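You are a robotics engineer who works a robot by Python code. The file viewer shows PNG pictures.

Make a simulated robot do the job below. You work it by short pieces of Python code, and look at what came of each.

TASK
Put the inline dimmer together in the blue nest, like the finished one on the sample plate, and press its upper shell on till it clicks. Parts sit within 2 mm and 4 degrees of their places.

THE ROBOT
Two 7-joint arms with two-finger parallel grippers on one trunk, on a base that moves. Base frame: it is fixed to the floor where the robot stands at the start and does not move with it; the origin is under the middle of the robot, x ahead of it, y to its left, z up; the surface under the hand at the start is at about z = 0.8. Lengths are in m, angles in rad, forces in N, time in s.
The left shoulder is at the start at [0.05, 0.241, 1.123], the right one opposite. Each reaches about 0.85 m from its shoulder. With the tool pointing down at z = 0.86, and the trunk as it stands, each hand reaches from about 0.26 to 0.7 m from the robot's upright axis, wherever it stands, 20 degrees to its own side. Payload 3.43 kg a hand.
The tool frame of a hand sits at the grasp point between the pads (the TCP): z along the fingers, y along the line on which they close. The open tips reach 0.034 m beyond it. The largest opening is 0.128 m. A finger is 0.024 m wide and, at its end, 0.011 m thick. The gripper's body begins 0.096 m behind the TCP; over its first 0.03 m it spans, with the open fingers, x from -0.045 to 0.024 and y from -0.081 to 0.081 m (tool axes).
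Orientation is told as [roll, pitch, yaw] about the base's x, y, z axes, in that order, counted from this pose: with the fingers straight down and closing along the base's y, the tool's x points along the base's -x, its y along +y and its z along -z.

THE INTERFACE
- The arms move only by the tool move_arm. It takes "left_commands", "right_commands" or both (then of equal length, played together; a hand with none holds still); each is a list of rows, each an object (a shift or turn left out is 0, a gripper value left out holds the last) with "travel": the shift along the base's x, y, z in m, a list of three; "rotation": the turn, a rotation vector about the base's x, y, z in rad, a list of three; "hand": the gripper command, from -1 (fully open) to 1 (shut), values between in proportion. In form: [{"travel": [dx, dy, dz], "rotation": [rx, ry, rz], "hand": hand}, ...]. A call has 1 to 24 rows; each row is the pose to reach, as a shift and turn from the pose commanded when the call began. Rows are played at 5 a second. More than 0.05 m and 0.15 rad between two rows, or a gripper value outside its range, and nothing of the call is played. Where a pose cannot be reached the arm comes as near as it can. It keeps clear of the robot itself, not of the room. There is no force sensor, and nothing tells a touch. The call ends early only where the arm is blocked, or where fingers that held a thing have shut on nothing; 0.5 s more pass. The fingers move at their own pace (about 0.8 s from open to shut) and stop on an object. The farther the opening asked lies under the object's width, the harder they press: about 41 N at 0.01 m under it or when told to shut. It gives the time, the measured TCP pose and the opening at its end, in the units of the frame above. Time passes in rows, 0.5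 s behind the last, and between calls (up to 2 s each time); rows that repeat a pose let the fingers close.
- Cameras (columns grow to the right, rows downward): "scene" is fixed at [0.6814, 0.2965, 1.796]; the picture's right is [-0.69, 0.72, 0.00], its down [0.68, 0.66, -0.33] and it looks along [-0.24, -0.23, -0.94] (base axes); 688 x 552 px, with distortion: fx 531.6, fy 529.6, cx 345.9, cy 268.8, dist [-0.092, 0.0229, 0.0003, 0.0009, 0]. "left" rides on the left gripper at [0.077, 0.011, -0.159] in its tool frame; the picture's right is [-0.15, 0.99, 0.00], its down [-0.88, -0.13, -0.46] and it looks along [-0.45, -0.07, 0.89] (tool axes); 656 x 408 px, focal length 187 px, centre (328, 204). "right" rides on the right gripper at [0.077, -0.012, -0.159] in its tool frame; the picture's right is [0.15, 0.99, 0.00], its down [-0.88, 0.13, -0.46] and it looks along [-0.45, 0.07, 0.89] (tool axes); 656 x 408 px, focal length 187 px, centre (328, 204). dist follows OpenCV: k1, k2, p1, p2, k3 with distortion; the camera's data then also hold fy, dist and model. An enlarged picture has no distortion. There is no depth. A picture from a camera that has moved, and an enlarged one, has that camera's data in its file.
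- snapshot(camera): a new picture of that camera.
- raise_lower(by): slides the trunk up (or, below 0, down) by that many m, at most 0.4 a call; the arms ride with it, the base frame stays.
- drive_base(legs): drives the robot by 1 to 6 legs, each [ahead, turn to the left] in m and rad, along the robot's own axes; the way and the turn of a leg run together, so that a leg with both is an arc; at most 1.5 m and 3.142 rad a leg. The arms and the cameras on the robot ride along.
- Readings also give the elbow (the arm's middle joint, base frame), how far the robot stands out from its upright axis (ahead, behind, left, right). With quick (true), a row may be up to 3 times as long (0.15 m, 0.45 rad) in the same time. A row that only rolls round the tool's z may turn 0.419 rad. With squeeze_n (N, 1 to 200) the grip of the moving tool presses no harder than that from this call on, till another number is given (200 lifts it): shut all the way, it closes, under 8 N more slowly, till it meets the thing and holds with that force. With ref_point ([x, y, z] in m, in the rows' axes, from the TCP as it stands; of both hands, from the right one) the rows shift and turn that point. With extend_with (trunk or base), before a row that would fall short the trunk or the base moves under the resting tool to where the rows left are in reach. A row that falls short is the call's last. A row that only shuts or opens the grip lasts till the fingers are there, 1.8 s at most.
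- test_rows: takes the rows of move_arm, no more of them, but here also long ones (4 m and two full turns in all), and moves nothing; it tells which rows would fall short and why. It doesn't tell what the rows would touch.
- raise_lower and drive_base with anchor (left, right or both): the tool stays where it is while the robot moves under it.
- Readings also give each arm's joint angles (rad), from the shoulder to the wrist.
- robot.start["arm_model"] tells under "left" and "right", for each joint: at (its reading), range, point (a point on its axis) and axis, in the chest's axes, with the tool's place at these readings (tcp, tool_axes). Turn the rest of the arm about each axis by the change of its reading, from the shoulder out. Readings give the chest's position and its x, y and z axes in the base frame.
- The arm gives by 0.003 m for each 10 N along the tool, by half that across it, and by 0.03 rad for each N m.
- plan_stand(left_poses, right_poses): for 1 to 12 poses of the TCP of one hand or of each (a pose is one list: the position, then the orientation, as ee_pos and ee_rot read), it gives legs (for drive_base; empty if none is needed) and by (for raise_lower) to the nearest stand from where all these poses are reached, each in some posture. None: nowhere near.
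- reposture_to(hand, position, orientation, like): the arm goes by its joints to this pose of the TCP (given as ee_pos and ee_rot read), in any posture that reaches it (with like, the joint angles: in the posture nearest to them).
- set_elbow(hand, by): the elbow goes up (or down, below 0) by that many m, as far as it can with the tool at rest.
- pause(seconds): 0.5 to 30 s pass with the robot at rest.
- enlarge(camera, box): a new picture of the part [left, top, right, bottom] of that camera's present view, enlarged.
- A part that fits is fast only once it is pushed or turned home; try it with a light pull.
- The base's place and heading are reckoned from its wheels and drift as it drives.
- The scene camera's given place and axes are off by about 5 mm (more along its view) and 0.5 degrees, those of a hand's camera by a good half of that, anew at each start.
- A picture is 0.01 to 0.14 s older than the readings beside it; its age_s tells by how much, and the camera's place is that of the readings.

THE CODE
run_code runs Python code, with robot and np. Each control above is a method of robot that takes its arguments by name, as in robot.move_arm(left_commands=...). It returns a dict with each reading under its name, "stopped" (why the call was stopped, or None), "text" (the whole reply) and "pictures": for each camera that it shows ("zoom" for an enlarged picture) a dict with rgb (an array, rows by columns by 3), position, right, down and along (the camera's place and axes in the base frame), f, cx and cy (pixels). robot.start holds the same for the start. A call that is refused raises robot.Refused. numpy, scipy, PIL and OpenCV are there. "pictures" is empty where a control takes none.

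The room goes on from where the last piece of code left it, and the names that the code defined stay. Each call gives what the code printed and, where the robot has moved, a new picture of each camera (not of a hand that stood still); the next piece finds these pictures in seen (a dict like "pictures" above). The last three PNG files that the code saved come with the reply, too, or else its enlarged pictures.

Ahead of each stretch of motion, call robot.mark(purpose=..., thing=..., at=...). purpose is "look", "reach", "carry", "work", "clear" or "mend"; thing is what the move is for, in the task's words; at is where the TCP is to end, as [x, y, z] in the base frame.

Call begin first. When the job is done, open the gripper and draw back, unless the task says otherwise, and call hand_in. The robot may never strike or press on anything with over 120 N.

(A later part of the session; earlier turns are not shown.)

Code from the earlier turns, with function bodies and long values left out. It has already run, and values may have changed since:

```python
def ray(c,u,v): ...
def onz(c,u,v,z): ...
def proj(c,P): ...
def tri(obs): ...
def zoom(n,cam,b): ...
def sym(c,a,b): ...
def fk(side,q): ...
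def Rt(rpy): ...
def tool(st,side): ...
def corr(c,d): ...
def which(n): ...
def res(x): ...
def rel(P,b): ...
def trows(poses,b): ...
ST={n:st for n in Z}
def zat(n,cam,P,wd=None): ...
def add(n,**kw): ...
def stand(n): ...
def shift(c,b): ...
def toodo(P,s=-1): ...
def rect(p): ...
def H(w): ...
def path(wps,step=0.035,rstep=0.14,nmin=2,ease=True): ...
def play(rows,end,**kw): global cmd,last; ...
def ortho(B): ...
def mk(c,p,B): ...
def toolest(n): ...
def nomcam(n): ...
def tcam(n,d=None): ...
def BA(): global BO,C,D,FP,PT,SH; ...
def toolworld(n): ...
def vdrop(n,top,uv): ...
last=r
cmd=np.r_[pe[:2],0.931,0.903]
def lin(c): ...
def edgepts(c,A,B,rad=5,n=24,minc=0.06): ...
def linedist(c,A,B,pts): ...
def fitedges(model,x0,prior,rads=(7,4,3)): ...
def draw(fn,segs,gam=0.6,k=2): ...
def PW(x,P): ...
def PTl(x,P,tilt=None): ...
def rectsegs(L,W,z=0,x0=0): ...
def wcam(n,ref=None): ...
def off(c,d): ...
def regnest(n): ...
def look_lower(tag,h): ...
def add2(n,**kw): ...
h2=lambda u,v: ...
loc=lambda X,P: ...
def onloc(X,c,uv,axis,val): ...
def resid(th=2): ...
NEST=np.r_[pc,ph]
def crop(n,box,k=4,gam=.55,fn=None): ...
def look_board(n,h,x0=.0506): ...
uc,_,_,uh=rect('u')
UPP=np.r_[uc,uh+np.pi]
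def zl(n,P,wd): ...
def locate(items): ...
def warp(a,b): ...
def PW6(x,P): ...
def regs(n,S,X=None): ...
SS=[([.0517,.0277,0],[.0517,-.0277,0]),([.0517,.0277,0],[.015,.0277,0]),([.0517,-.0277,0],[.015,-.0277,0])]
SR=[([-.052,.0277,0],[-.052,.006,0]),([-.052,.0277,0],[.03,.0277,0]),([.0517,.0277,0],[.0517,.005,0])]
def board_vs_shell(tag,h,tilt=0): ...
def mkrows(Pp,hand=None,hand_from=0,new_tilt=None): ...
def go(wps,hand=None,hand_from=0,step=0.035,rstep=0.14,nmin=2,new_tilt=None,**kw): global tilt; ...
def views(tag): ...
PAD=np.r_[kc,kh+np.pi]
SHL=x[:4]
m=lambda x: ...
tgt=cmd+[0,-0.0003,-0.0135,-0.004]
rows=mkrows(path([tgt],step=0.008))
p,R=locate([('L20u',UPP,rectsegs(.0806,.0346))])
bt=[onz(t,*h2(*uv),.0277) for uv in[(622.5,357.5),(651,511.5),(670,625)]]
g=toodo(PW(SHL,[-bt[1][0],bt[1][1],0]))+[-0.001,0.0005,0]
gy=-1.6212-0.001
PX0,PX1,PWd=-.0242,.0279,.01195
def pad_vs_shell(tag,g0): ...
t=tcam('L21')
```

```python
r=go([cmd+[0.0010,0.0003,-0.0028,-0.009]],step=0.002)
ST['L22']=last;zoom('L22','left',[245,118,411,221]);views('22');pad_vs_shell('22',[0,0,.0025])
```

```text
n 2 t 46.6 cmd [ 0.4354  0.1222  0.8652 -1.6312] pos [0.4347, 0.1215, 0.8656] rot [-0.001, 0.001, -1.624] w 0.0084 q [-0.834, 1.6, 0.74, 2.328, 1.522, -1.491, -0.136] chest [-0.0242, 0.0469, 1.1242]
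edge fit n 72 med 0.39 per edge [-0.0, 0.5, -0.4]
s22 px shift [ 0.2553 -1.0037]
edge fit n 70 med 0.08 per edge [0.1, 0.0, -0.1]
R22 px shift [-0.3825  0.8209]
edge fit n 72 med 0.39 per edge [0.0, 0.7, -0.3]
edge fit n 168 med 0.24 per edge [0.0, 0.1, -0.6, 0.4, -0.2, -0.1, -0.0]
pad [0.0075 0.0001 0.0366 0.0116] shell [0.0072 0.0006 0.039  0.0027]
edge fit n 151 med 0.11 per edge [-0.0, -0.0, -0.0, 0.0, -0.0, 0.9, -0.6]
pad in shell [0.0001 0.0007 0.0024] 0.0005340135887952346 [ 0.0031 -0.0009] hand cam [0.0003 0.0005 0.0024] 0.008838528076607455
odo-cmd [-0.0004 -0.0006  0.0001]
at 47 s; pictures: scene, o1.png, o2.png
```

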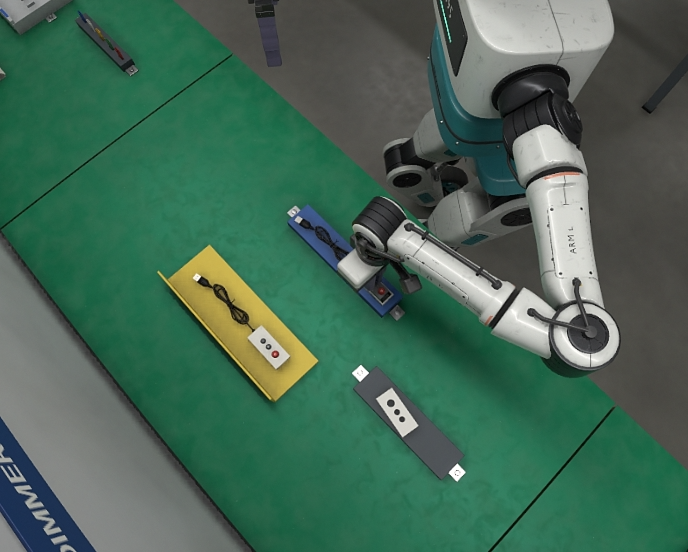

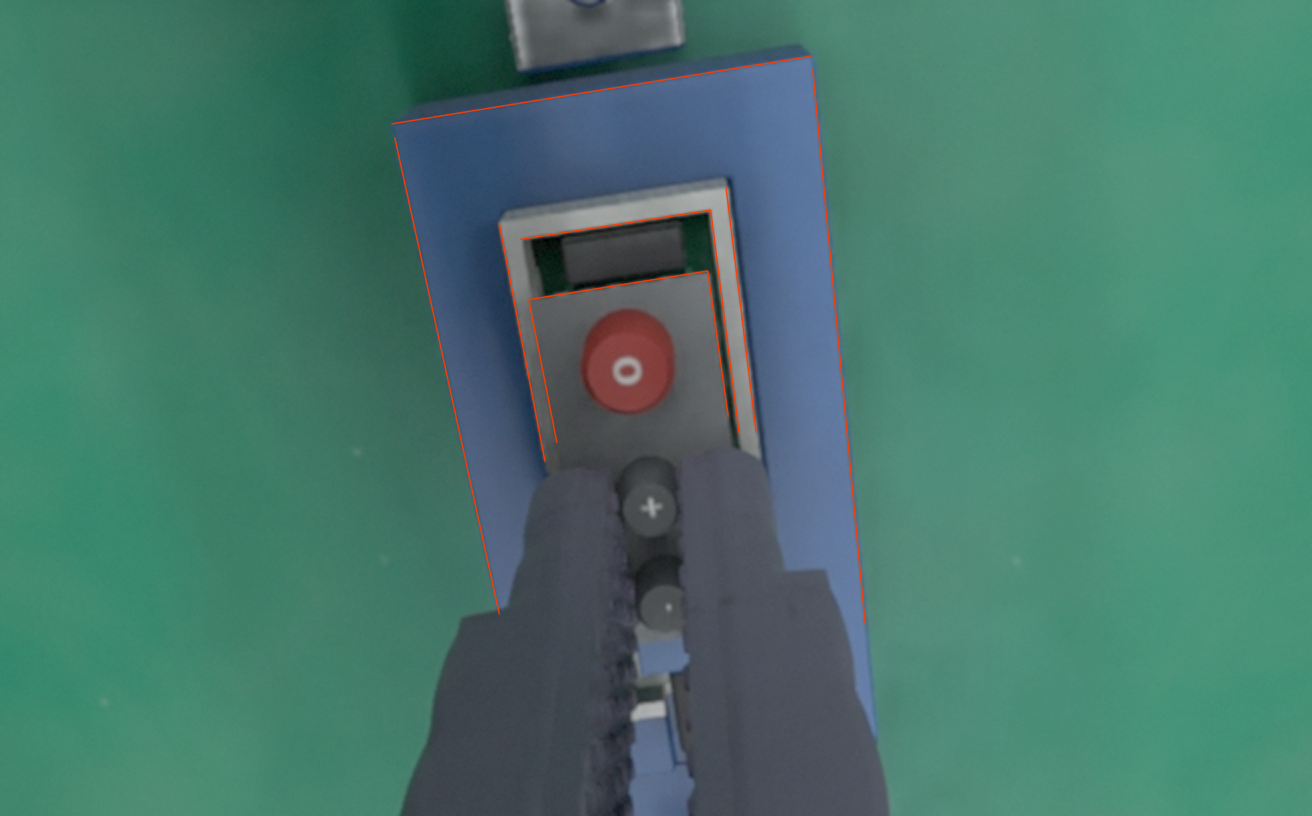

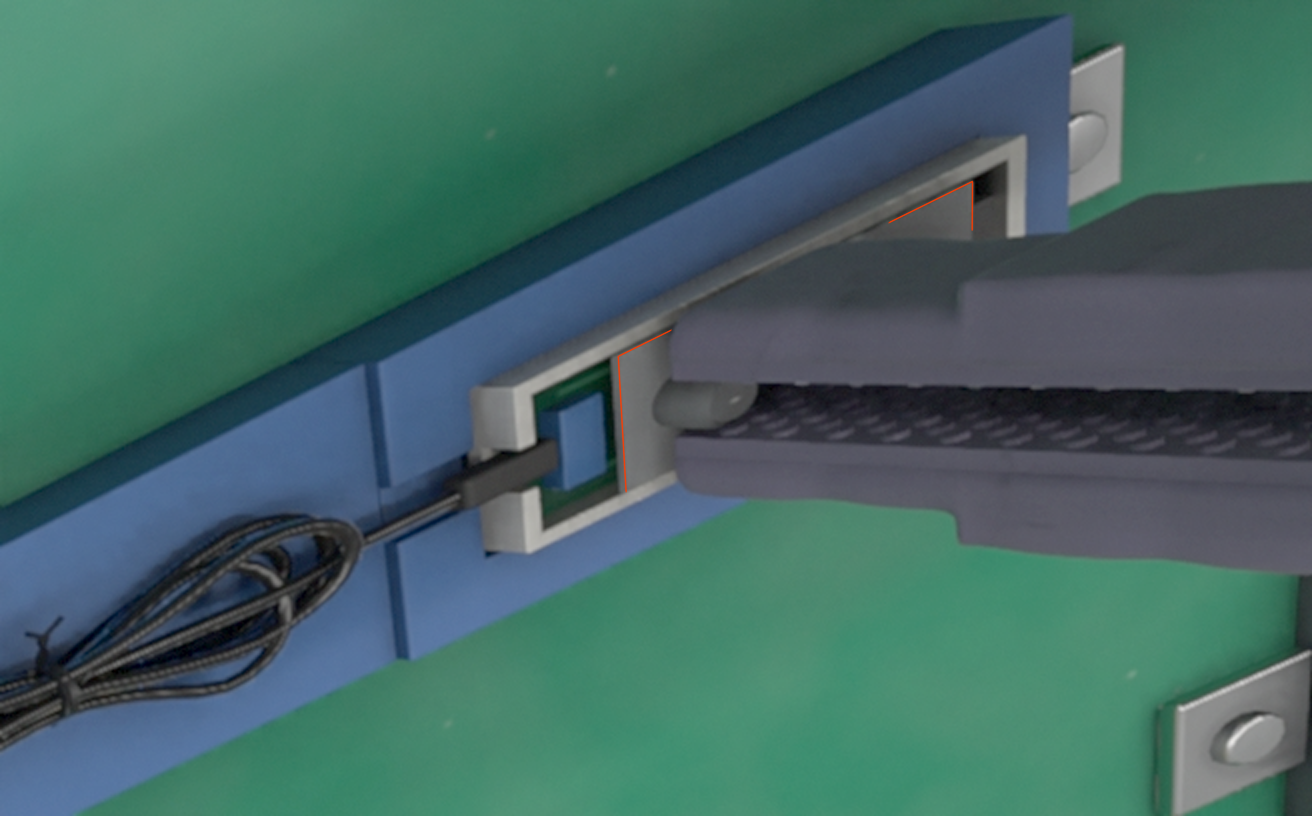

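```python
Pp=np.array([cmd+[0.0006,-0.0001,-0.0003,-0.004],cmd+[0.0006,-0.0001,-0.0018,-0.004],cmd+[0.0006,-0.0001,-0.0041,-0.004]])
r=play(mkrows(Pp),Pp[-1])
ST['L23']=last;zoom('L23','left',[245,118,411,221]);views('23');pad_vs_shell('23',[0,0,-.0017]);crop('s23',(0,0,688,548),1.6,.5)
```

```text
n 3 t 47.6 cmd [ 0.436   0.1221  0.8611 -1.6352] pos [0.4369, 0.1199, 0.8605] rot [0.0, 0.005, -1.633] w 0.0084 q [-0.841, 1.604, 0.731, 2.323, 1.513, -1.478, -0.148] chest [-0.0242, 0.0469, 1.1242]
edge fit n 72 med 0.39 per edge [0.0, 0.5, -0.4]
s23 px shift [ 0.2367 -1.0125]
edge fit n 71 med 0.1 per edge [0.1, -0.0, -0.1]
R23 px shift [-0.3722  1.0588]
edge fit n 67 med 0.27 per edge [0.0, 0.6, -0.3]
edge fit n 168 med 0.24 per edge [0.0, -0.2, -0.7, -0.0, 0.3, 0.6, -0.0]
pad [0.0073 0.0001 0.0366 0.0118] shell [ 0.007  -0.0005  0.0351  0.0108]
edge fit n 168 med 0.16 per edge [-0.0, -0.2, 0.0, 0.6, 0.3, 0.0, -0.4]
pad in shell [ 0.0002 -0.0004 -0.0013] -0.0062244654465573035 [ 0.0007 -0.0007] hand cam [ 0.0003 -0.0006 -0.0015] 0.0010510102273524335
odo-cmd [ 0.0001 -0.0004  0.0003]
at 48 s; pictures: scene, left, o1.png, o2.png, s23_c.png
```

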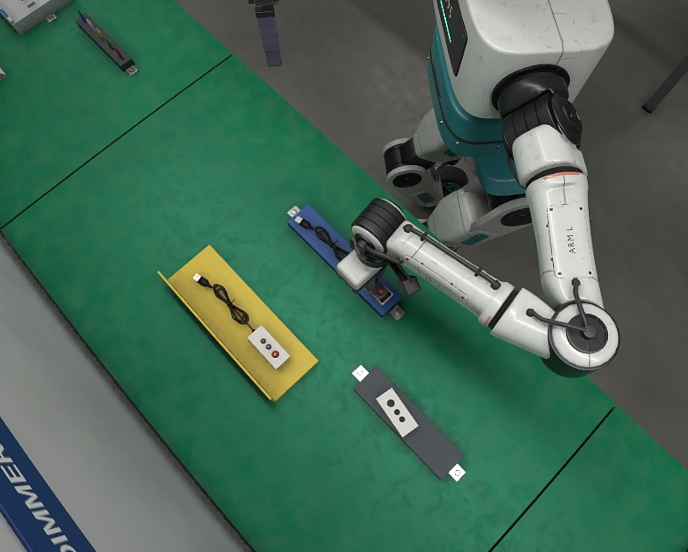

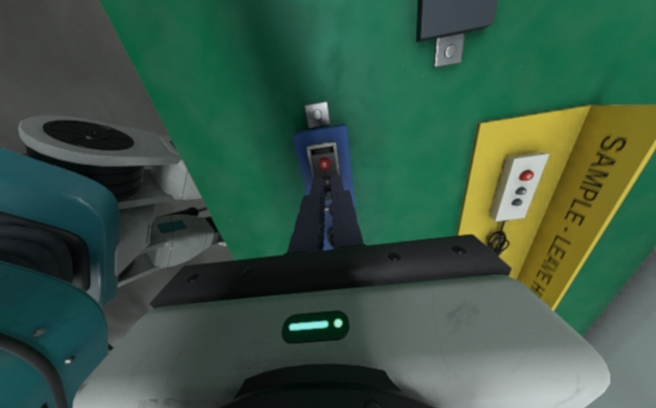

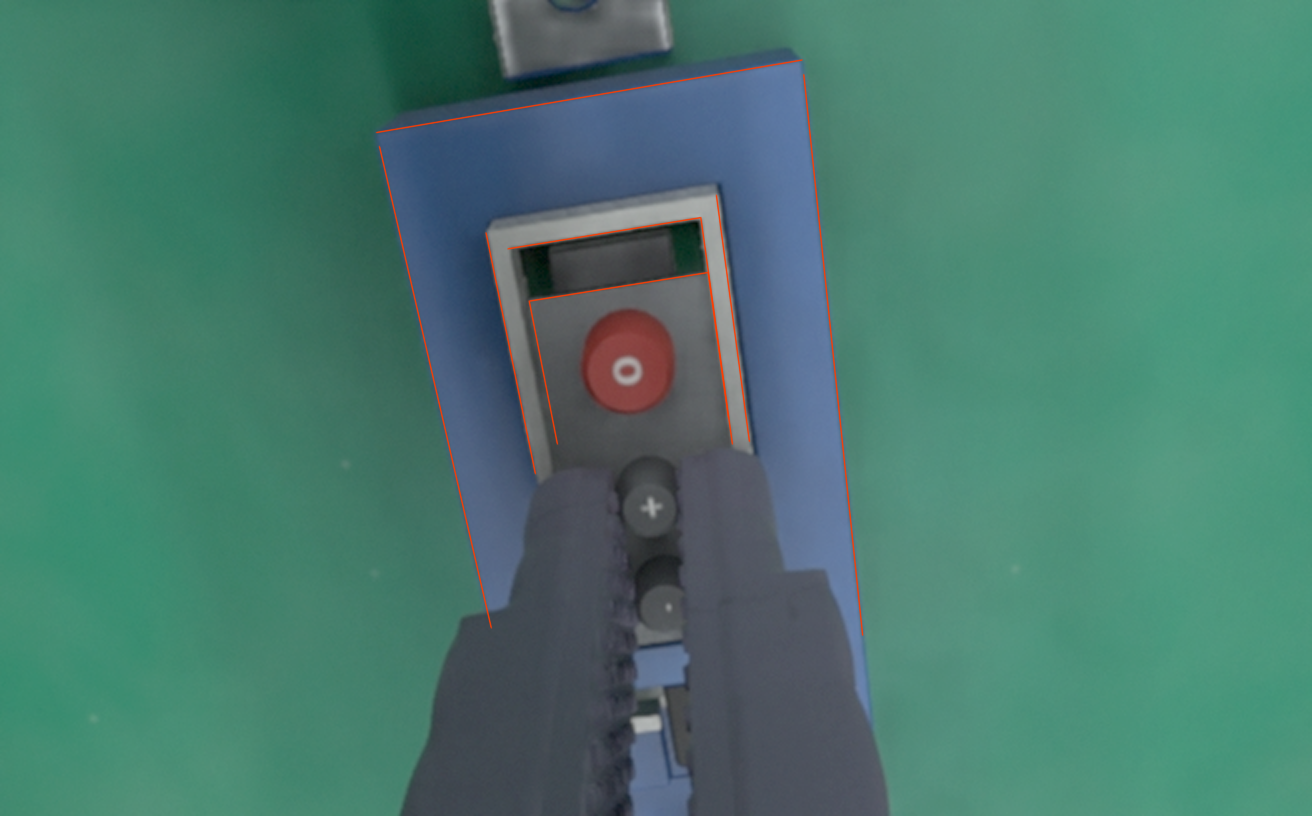

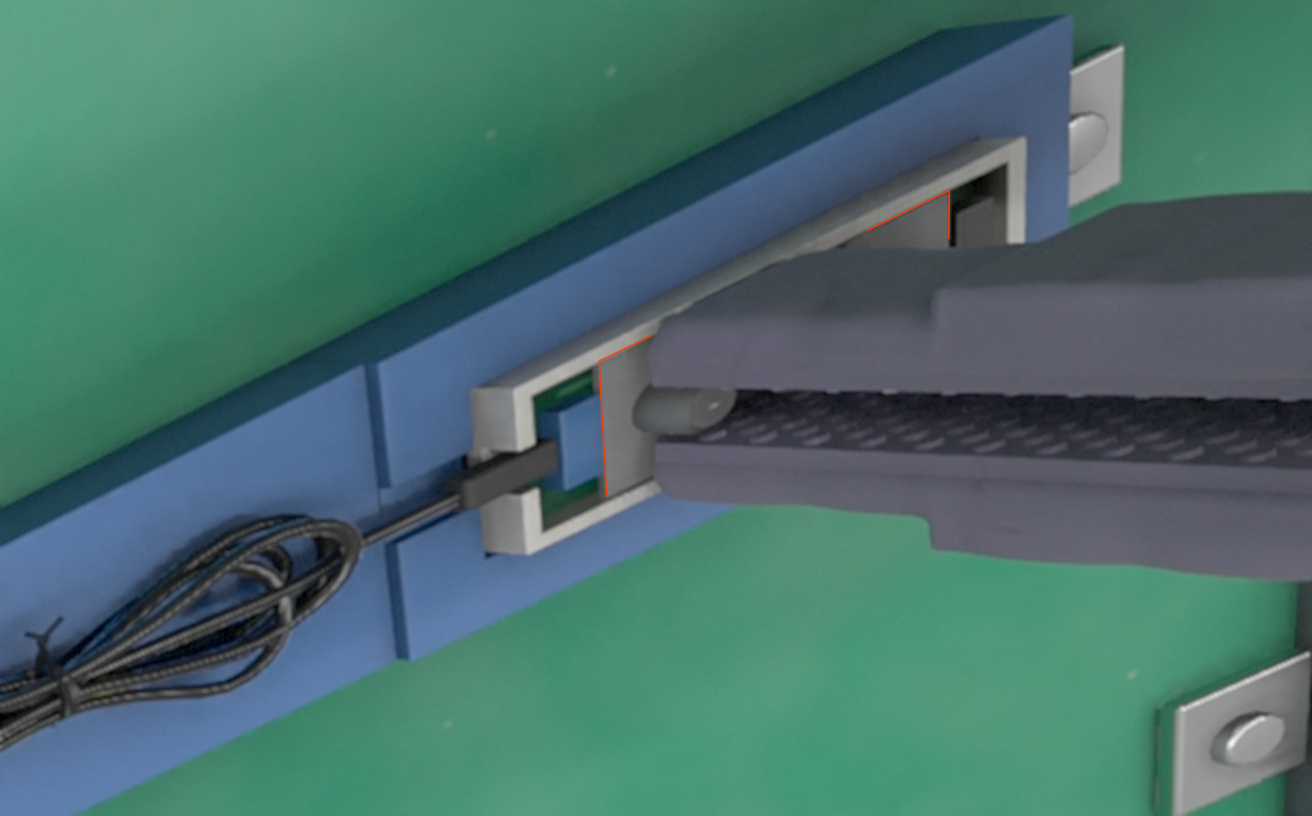

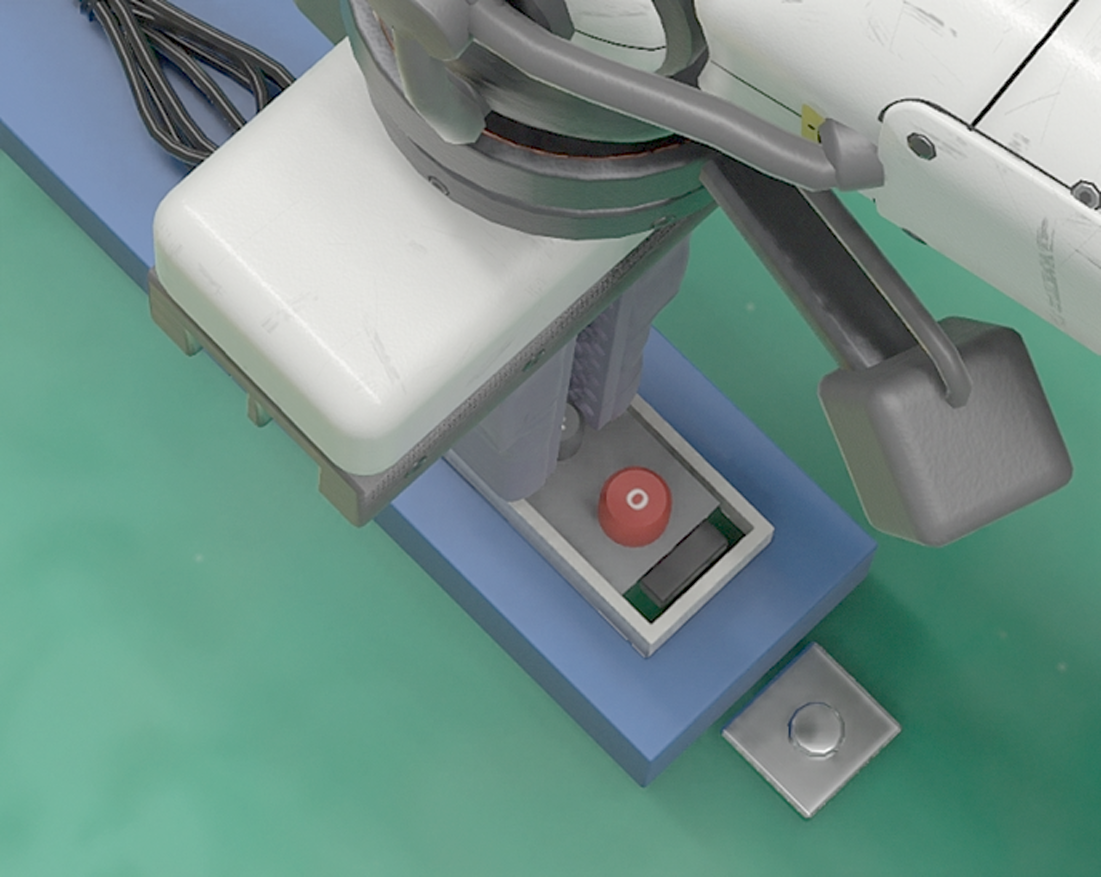

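```python
robot.mark(purpose='clear',thing='button pad',at=[float(cmd[0]),float(cmd[1]),0.885])
tgt=cmd+[-0.0002,0,-0.0002,0]
r=play(mkrows([tgt])+mkrows([tgt],hand=H(0.022)),tgt)
gU=toodo(UPP[:3]);gyU=uh-BO[-1][2]-0.003
robot.mark(purpose='reach',thing='upper shell',at=[float(gU[0]),float(gU[1]),0.848])
Pp=np.vstack([cmd+[0,0,.012,0],path([cmd+[0.0,0.002,0.03,0.08],[0.50,0.21,0.905,-0.1],[gU[0]-.003,gU[1]-.005,0.88,gyU-.12],[gU[0],gU[1],0.862,gyU]],rstep=.145)]);print(Pp[:3])
rows=mkrows(Pp,hand=H(0.048),hand_from=1);print(robot.test_rows(left_commands=rows)['text'])
r=play(rows,Pp[-1])
ST['L24']=last;zoom('L24','left',[250,133,406,230]);views('24')
p,R=locate([('L24',UPP,rectsegs(.0806,.0346))]);print(R.T@(UPP[:3]-p))
```

```text
n 2 t 48.3 cmd [ 0.4358  0.1221  0.8609 -1.6352] pos [0.4369, 0.1199, 0.8605] rot [0.0, 0.005, -1.633] w 0.0224 q [-0.841, 1.604, 0.731, 2.323, 1.513, -1.478, -0.148] chest [-0.0242, 0.0469, 1.1242]
[[ 0.4358  0.1221  0.8729 -1.6352]
 [ 0.4358  0.1228  0.8776 -1.6012]
 [ 0.4364  0.1266  0.8932 -1.4791]]
every row is in reach
n 24 t 53.5 cmd [0.5795 0.3159 0.862  1.3485] pos [0.5787, 0.3154, 0.8646] rot [0.002, 0.001, 1.349] w 0.0483 q [-0.696, 1.197, 0.911, 1.73, 1.314, -1.789, 1.916] chest [-0.0242, 0.0469, 1.1246]
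edge fit n 96 med 0.12 per edge [-0.3, 0.0, -0.3, 0.0]
corr [-0.0005  0.001  -0.0016  0.0003  0.0001 -0.0003] tool [0.5754 0.3195 0.8625] [0.0035 0.0019 1.357 ] odo-cmd [-0.0012  0.0004  0.0005]
[ 0.     -0.0014  0.0434]
at 54 s; pictures: scene, left, 239_zoom.png, 241_zoom.png, 243_zoom.png
```

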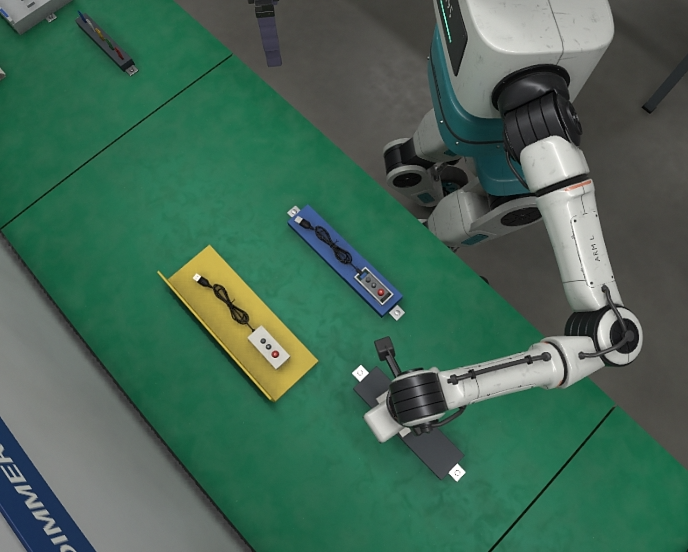

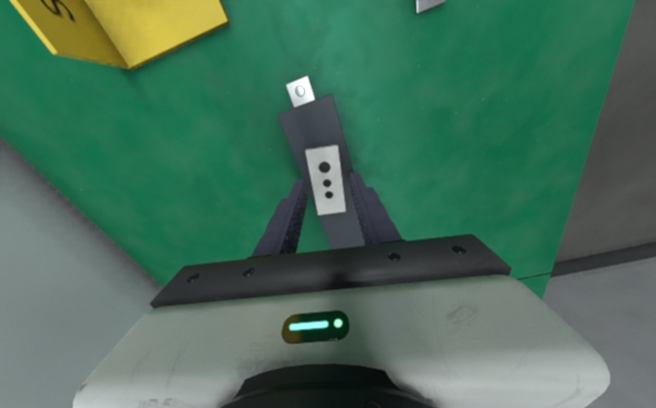

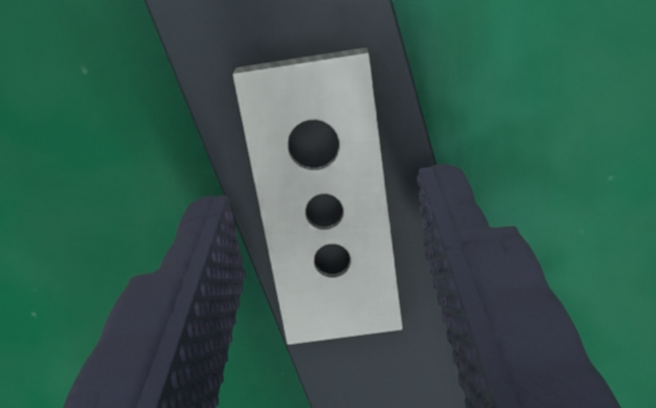

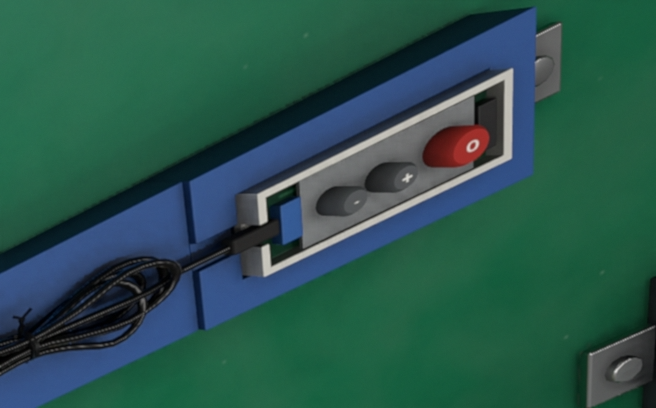

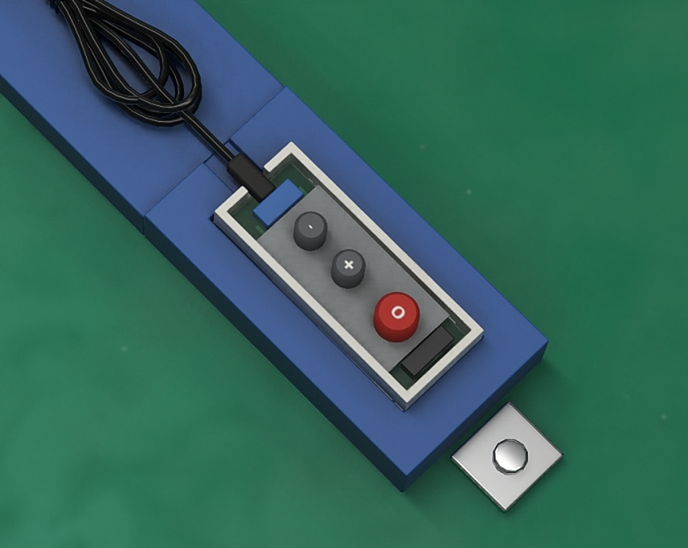

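```python
cs,cr=regs('s24',SS),regs('R24',SR)
m=lambda x:[(c,PW6(x,A),PW6(x,B)) for c in(cs,cr) for A,B in rectsegs(.0759,.0299)+rectsegs(.0711,.0252)]
x=fitedges(m,np.r_[SHL,0,0],[.001,.001,.001,.01,.02,.02],rads=(3,2.5,2.5));print('shell',x,loc(NEST,x[:3]),x[3]-NEST[3]);SHL=x[:4]
BT=[loc(SHL,tri([(cs,*a),(cr,*b)])[0]) for a,b in[((398,312.5),(473,146)),((348.5,265),(407.5,178)),((310.5,227),(356.5,202))]];print(BT)
assert abs(BT[1][0])<.001 and abs(BT[1][1])<.001
tgt=cmd+[0.0006,-0.0001,-0.014,0.001]
robot.mark(purpose='reach',thing='upper shell',at=[float(v) for v in tgt[:3]])
rows=mkrows(path([tgt],step=0.008));rows.append(dict(rows[-1],hand=1.0))
r=play(rows,tgt,squeeze_n=35)
def up_in_tool(n,h=.029):
    ST[n]=last;zoom(n,'left',[236,118,420,232]);t=tcam(n);lin(t)
    m=lambda x:[(t,PTl(x,A,x[4:6]),PTl(x,B,x[4:6])) for A,B in rectsegs(.0806,.0346)]
    x=fitedges(m,[0,0,h,0,0,0],[.002,.002,.001,.02,.003,.003],rads=(5,3,2.5));print('upper in tool',x);draw('o1.png',m(x));return x
xu=up_in_tool('L25')
```

```text
edge fit n 72 med 0.19 per edge [-0.0, 0.2, -0.2]
s24 px shift [ 0.1029 -0.9015]
edge fit n 72 med 0.06 per edge [0.0, -0.0, -0.1]
R24 px shift [0.0505 0.6832]
edge fit n 366 med 0.16 per edge [-0.1, 0.0, 0.2, 0.2, -0.2, -0.2, 0.0, -0.1, 0.0, -0.1, -0.4, -0.4, 0.2, 0.2, -0.0, 0.1]
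shell [ 0.4348  0.1307  0.8263  1.5243 -0.0012  0.0017] [0.0003 0.0002 0.0072] -0.0023379842864206246
[array([ 0.0194, -0.0007,  0.0076]), array([ 0.0004, -0.0009,  0.0074]), array([-0.0146, -0.0007,  0.0073])]
n 3 t 55.4 cmd [0.5801 0.3158 0.848  1.3495] pos [0.5801, 0.3148, 0.8497] rot [0.002, 0.001, 1.347] w 0.0345 q [-0.696, 1.19, 0.873, 1.721, 1.306, -1.749, 1.911] chest [-0.0242, 0.0469, 1.1246]
edge fit n 96 med 0.12 per edge [-0.2, 0.0, -0.2, 0.1]
upper in tool [-0.0002 -0.0001  0.0291  0.0058  0.0002 -0.0009]
at 55 s; pictures: scene, left, o1.png
```

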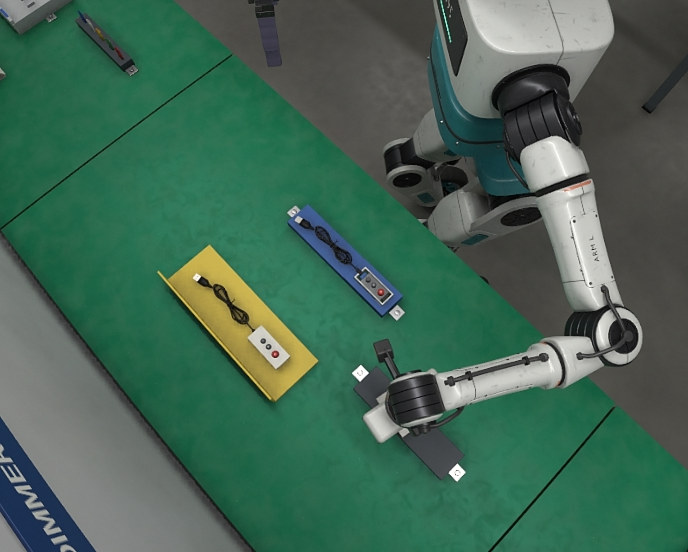

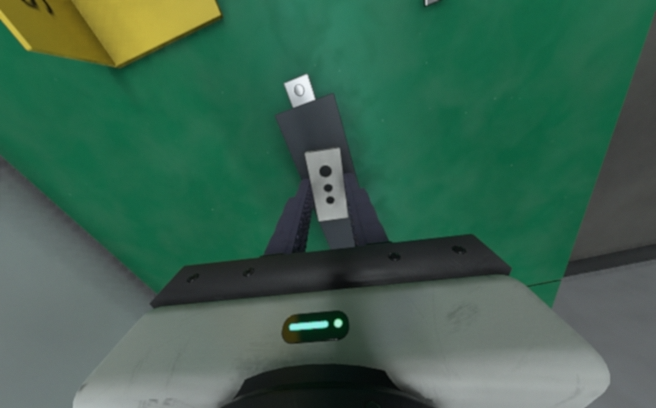

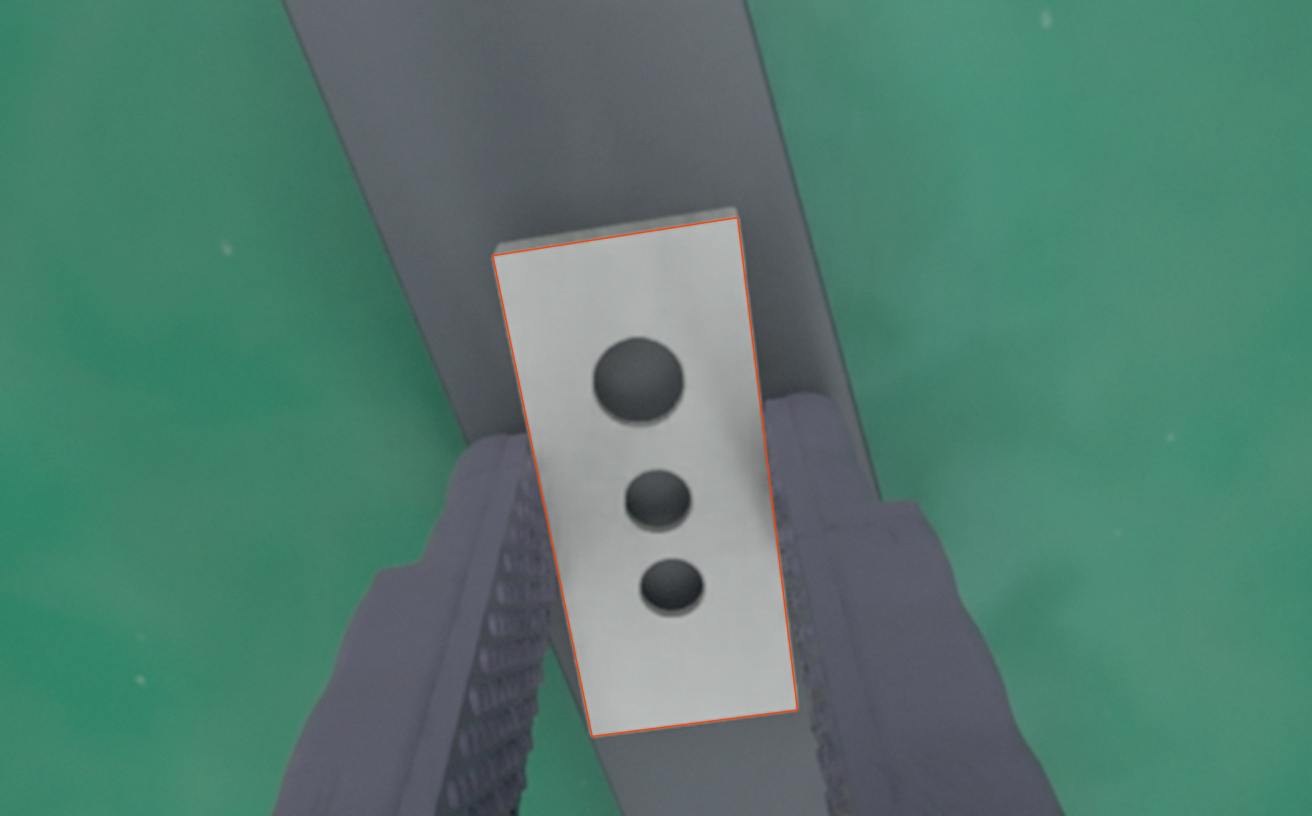

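```python
g=toodo(PW(SHL,[0.0003,-0.0003,0]))+[0,0.0005,0];gy=-1.630;print(g)
robot.mark(purpose='carry',thing='upper shell',at=[float(g[0]),float(g[1]),0.858])
r=go([cmd+[0,-0.001,0.024,-0.08],[0.505,0.22,0.905,-0.1],[g[0]+.002,g[1]+.004,0.888,gy+.1],[g[0],g[1],0.872,gy]],rstep=.145)
xu=up_in_tool('L26');views('26')
def up_vs_shell(tag,h):
    cs,cr=regs('s'+tag,SS),regs('R'+tag,SR[:2]+[([.0517,.0277,0],[.0517,.015,0])]);t=tcam('L'+tag);lin(t)
    S=[(loc(SHL,PW(NEST,A)),loc(SHL,PW(NEST,B))) for A,B in[([.05,.0277,0],[.012,.0277,0]),([.05,-.0277,0],[.012,-.0277,0]),([.0517,.0277,0],[.0517,-.0277,0])]]
    ms=lambda x:[(t,PTl(x,A),PTl(x,B)) for A,B in S]
    xs=fitedges(ms,[xu[0],xu[1],xu[2]+h,0],[.003,.003,.0007,.02],rads=(4,3,2.5))
    x0=np.r_[PW(SHL,[xu[0]-xs[0],xs[1]-xu[1],xs[2]-xu[2]]),SHL[3]+xu[3]-xs[3],0,0]
    L,W=.0403,.0173
    m=lambda x:[(cr,PW6(x,A),PW6(x,B)) for A,B in[([-L,W,0],[-L,-W,0]),([-L,-W,0],[L,-W,0]),([-L,W,0],[-.02,W,0]),([L,-W,0],[L,-W+.006,0])]]+[(cs,PW6(x,A),PW6(x,B)) for A,B in[([L,W,0],[L,-W,0]),([L,W,0],[.018,W,0]),([L,-W,0],[.02,-W,0])]]
    x=fitedges(m,x0,[.002,.002,.002,.02,.005,.01],rads=(5,3,2.5));print('upper in shell',loc(SHL,x[:3]),x[3]-SHL[3],x[4:],'hand cam',loc(SHL,x0[:3]),x0[3]-SHL[3])
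    draw('o1.png',ms(xs));draw('o2.png',m(x)+[(cr,PW(SHL,[-.038,s*.015,0]),PW(SHL,[-.038,s*.015,-.007])) for s in(1,-1)]);draw('o3.png',m(x)[4:],k=1.6)
    return x
x=up_vs_shell('26',.872-.0291-.8263+.0003)
```

```text
[0.4365 0.1294 0.8263]
n 22 t 60.4 cmd [ 0.4365  0.1294  0.872  -1.63  ] pos [0.4366, 0.1282, 0.873] rot [0.0, -0.002, -1.627] w 0.0345 q [-0.738, 1.545, 0.691, 2.339, 1.522, -1.546, -0.169] chest [-0.0241, 0.0472, 1.1221]
edge fit n 96 med 0.15 per edge [-0.2, 0.0, -0.2, 0.1]
upper in tool [-0.0003 -0.0001  0.0292  0.006   0.0002 -0.001 ]
edge fit n 72 med 0.46 per edge [-0.1, 0.7, -0.5]
s26 px shift [ 0.3418 -1.112 ]
edge fit n 70 med 0.17 per edge [0.2, 0.0, -0.3]
R26 px shift [-0.351   1.0021]
edge fit n 72 med 0.25 per edge [0.2, -0.5, 0.0]
edge fit n 168 med 0.12 per edge [0.1, 0.5, -0.1, -0.1, -0.1, 0.3, -0.1]
upper in shell [-0.0002 -0.0001  0.0162] 0.00360018792532224 [0.0007 0.0002] hand cam [-0.0003  0.0002  0.0159] -0.0012078346720461042
at 60 s; pictures: scene, left, o1.png, o2.png, o3.png
```

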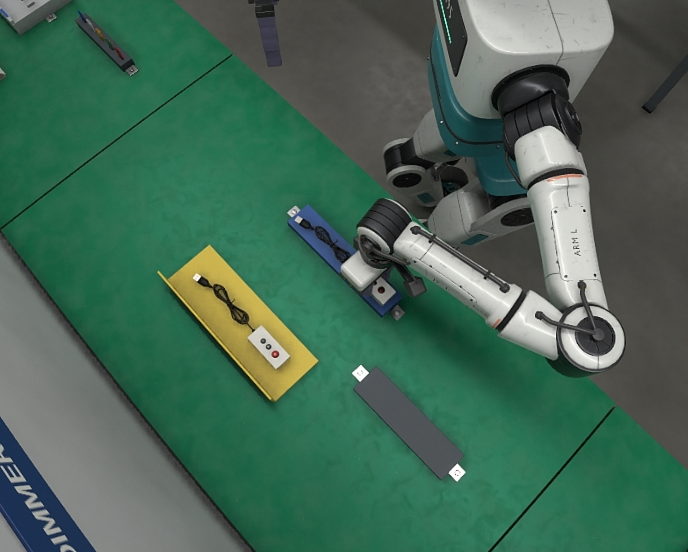

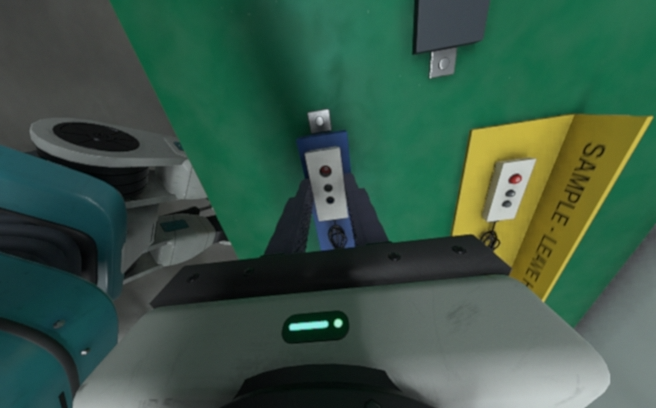

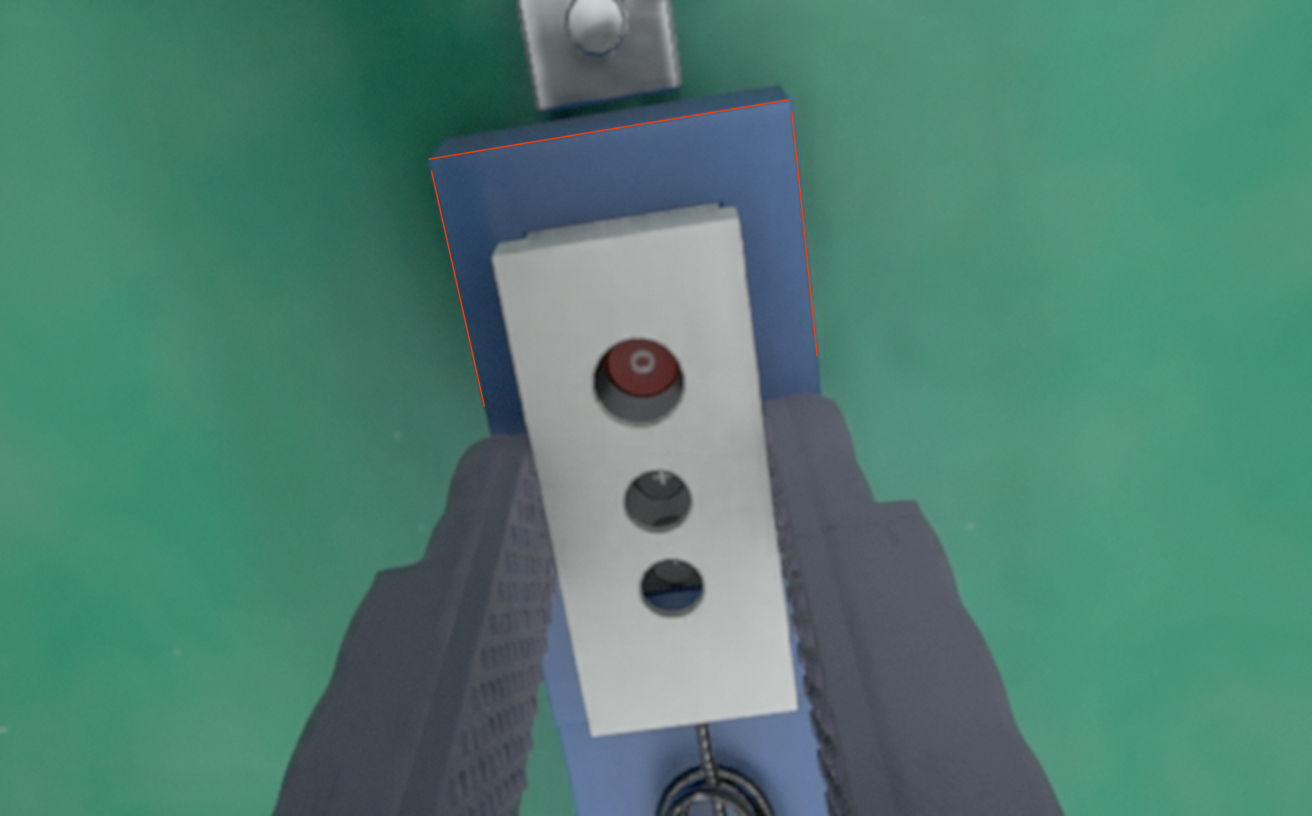

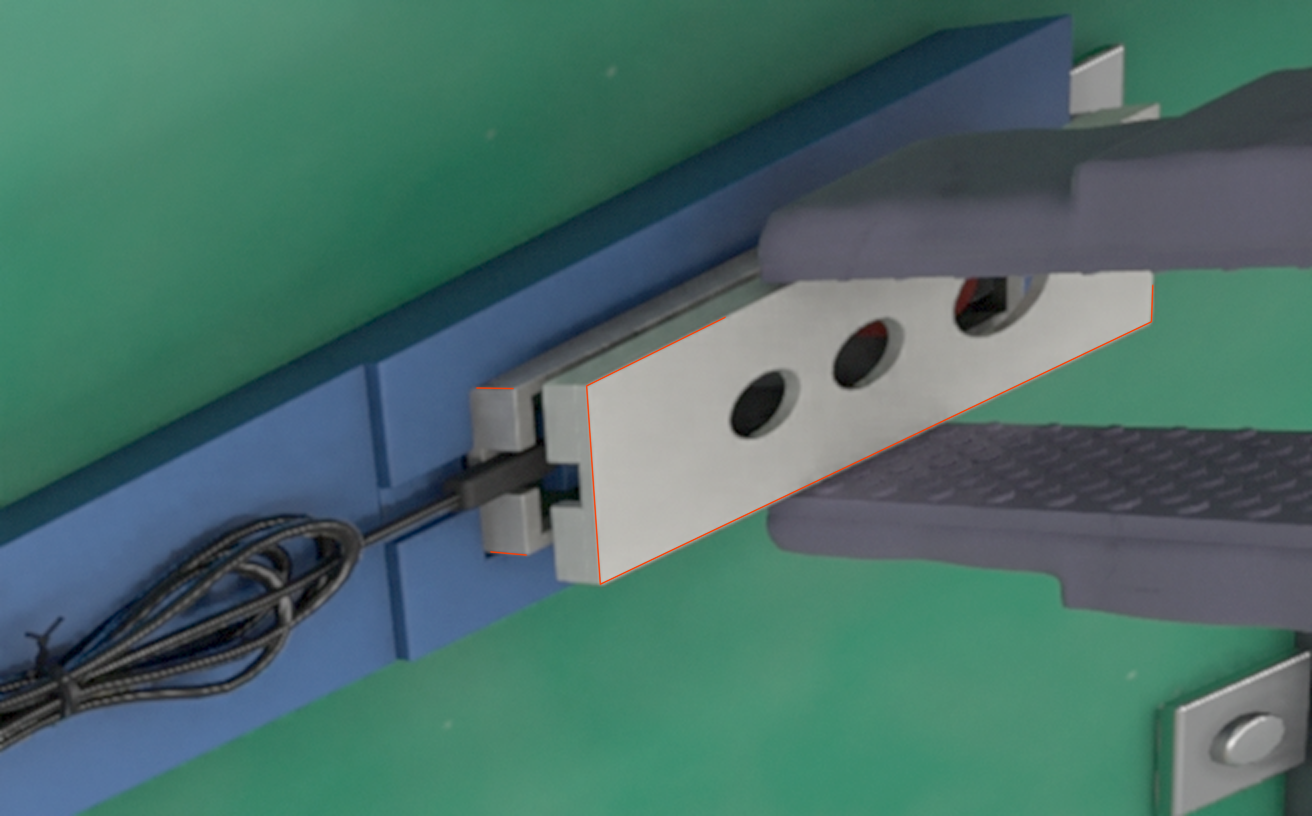

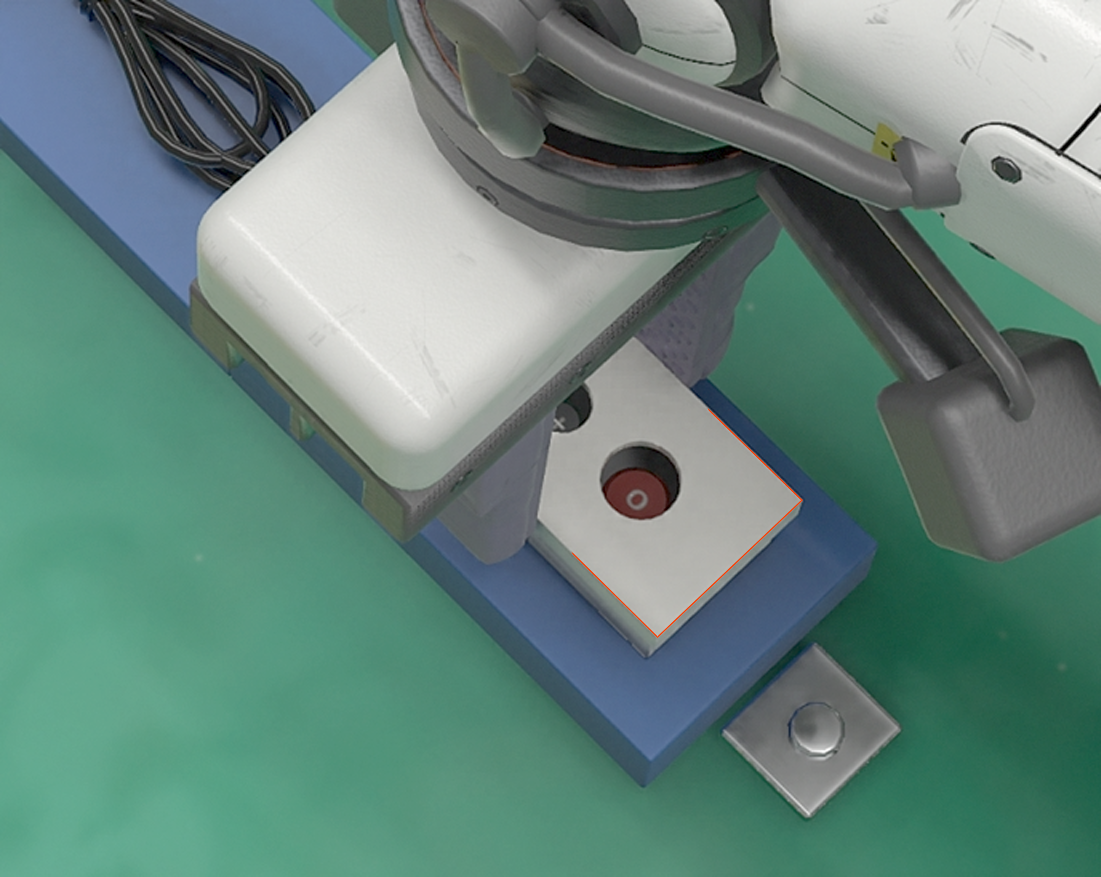

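```python
r=go([cmd+[0,0,-0.0075,0]],step=0.004)
xu=up_in_tool('L27');views('27');x=up_vs_shell('27',.0085)
```

```text
n 2 t 61.0 cmd [ 0.4365  0.1294  0.8645 -1.63  ] pos [0.4377, 0.1275, 0.8649] rot [0.0, -0.002, -1.627] w 0.0345 q [-0.75, 1.548, 0.672, 2.335, 1.503, -1.524, -0.168] chest [-0.0241, 0.0472, 1.1221]
edge fit n 96 med 0.13 per edge [-0.2, 0.0, -0.2, 0.1]
upper in tool [-0.0003 -0.0001  0.0292  0.006   0.0002 -0.0011]
edge fit n 72 med 0.48 per edge [-0.0, 0.7, -0.5]
s27 px shift [ 0.3844 -1.0622]
edge fit n 71 med 0.2 per edge [0.2, 0.1, -0.2]
R27 px shift [-0.2734  0.624 ]
edge fit n 72 med 0.21 per edge [0.1, -0.3, 0.0]
edge fit n 154 med 0.24 per edge [0.2, 1.4, 0.1, 0.0, -0.3, 0.3, -0.1]
upper in shell [ 0.0007 -0.0002  0.0077] 0.01559642843449538 [0.0038 0.0005] hand cam [-0.0003  0.0001  0.0079] -0.000814660044871518
at 61 s; pictures: scene, left, o1.png, o2.png, o3.png
```

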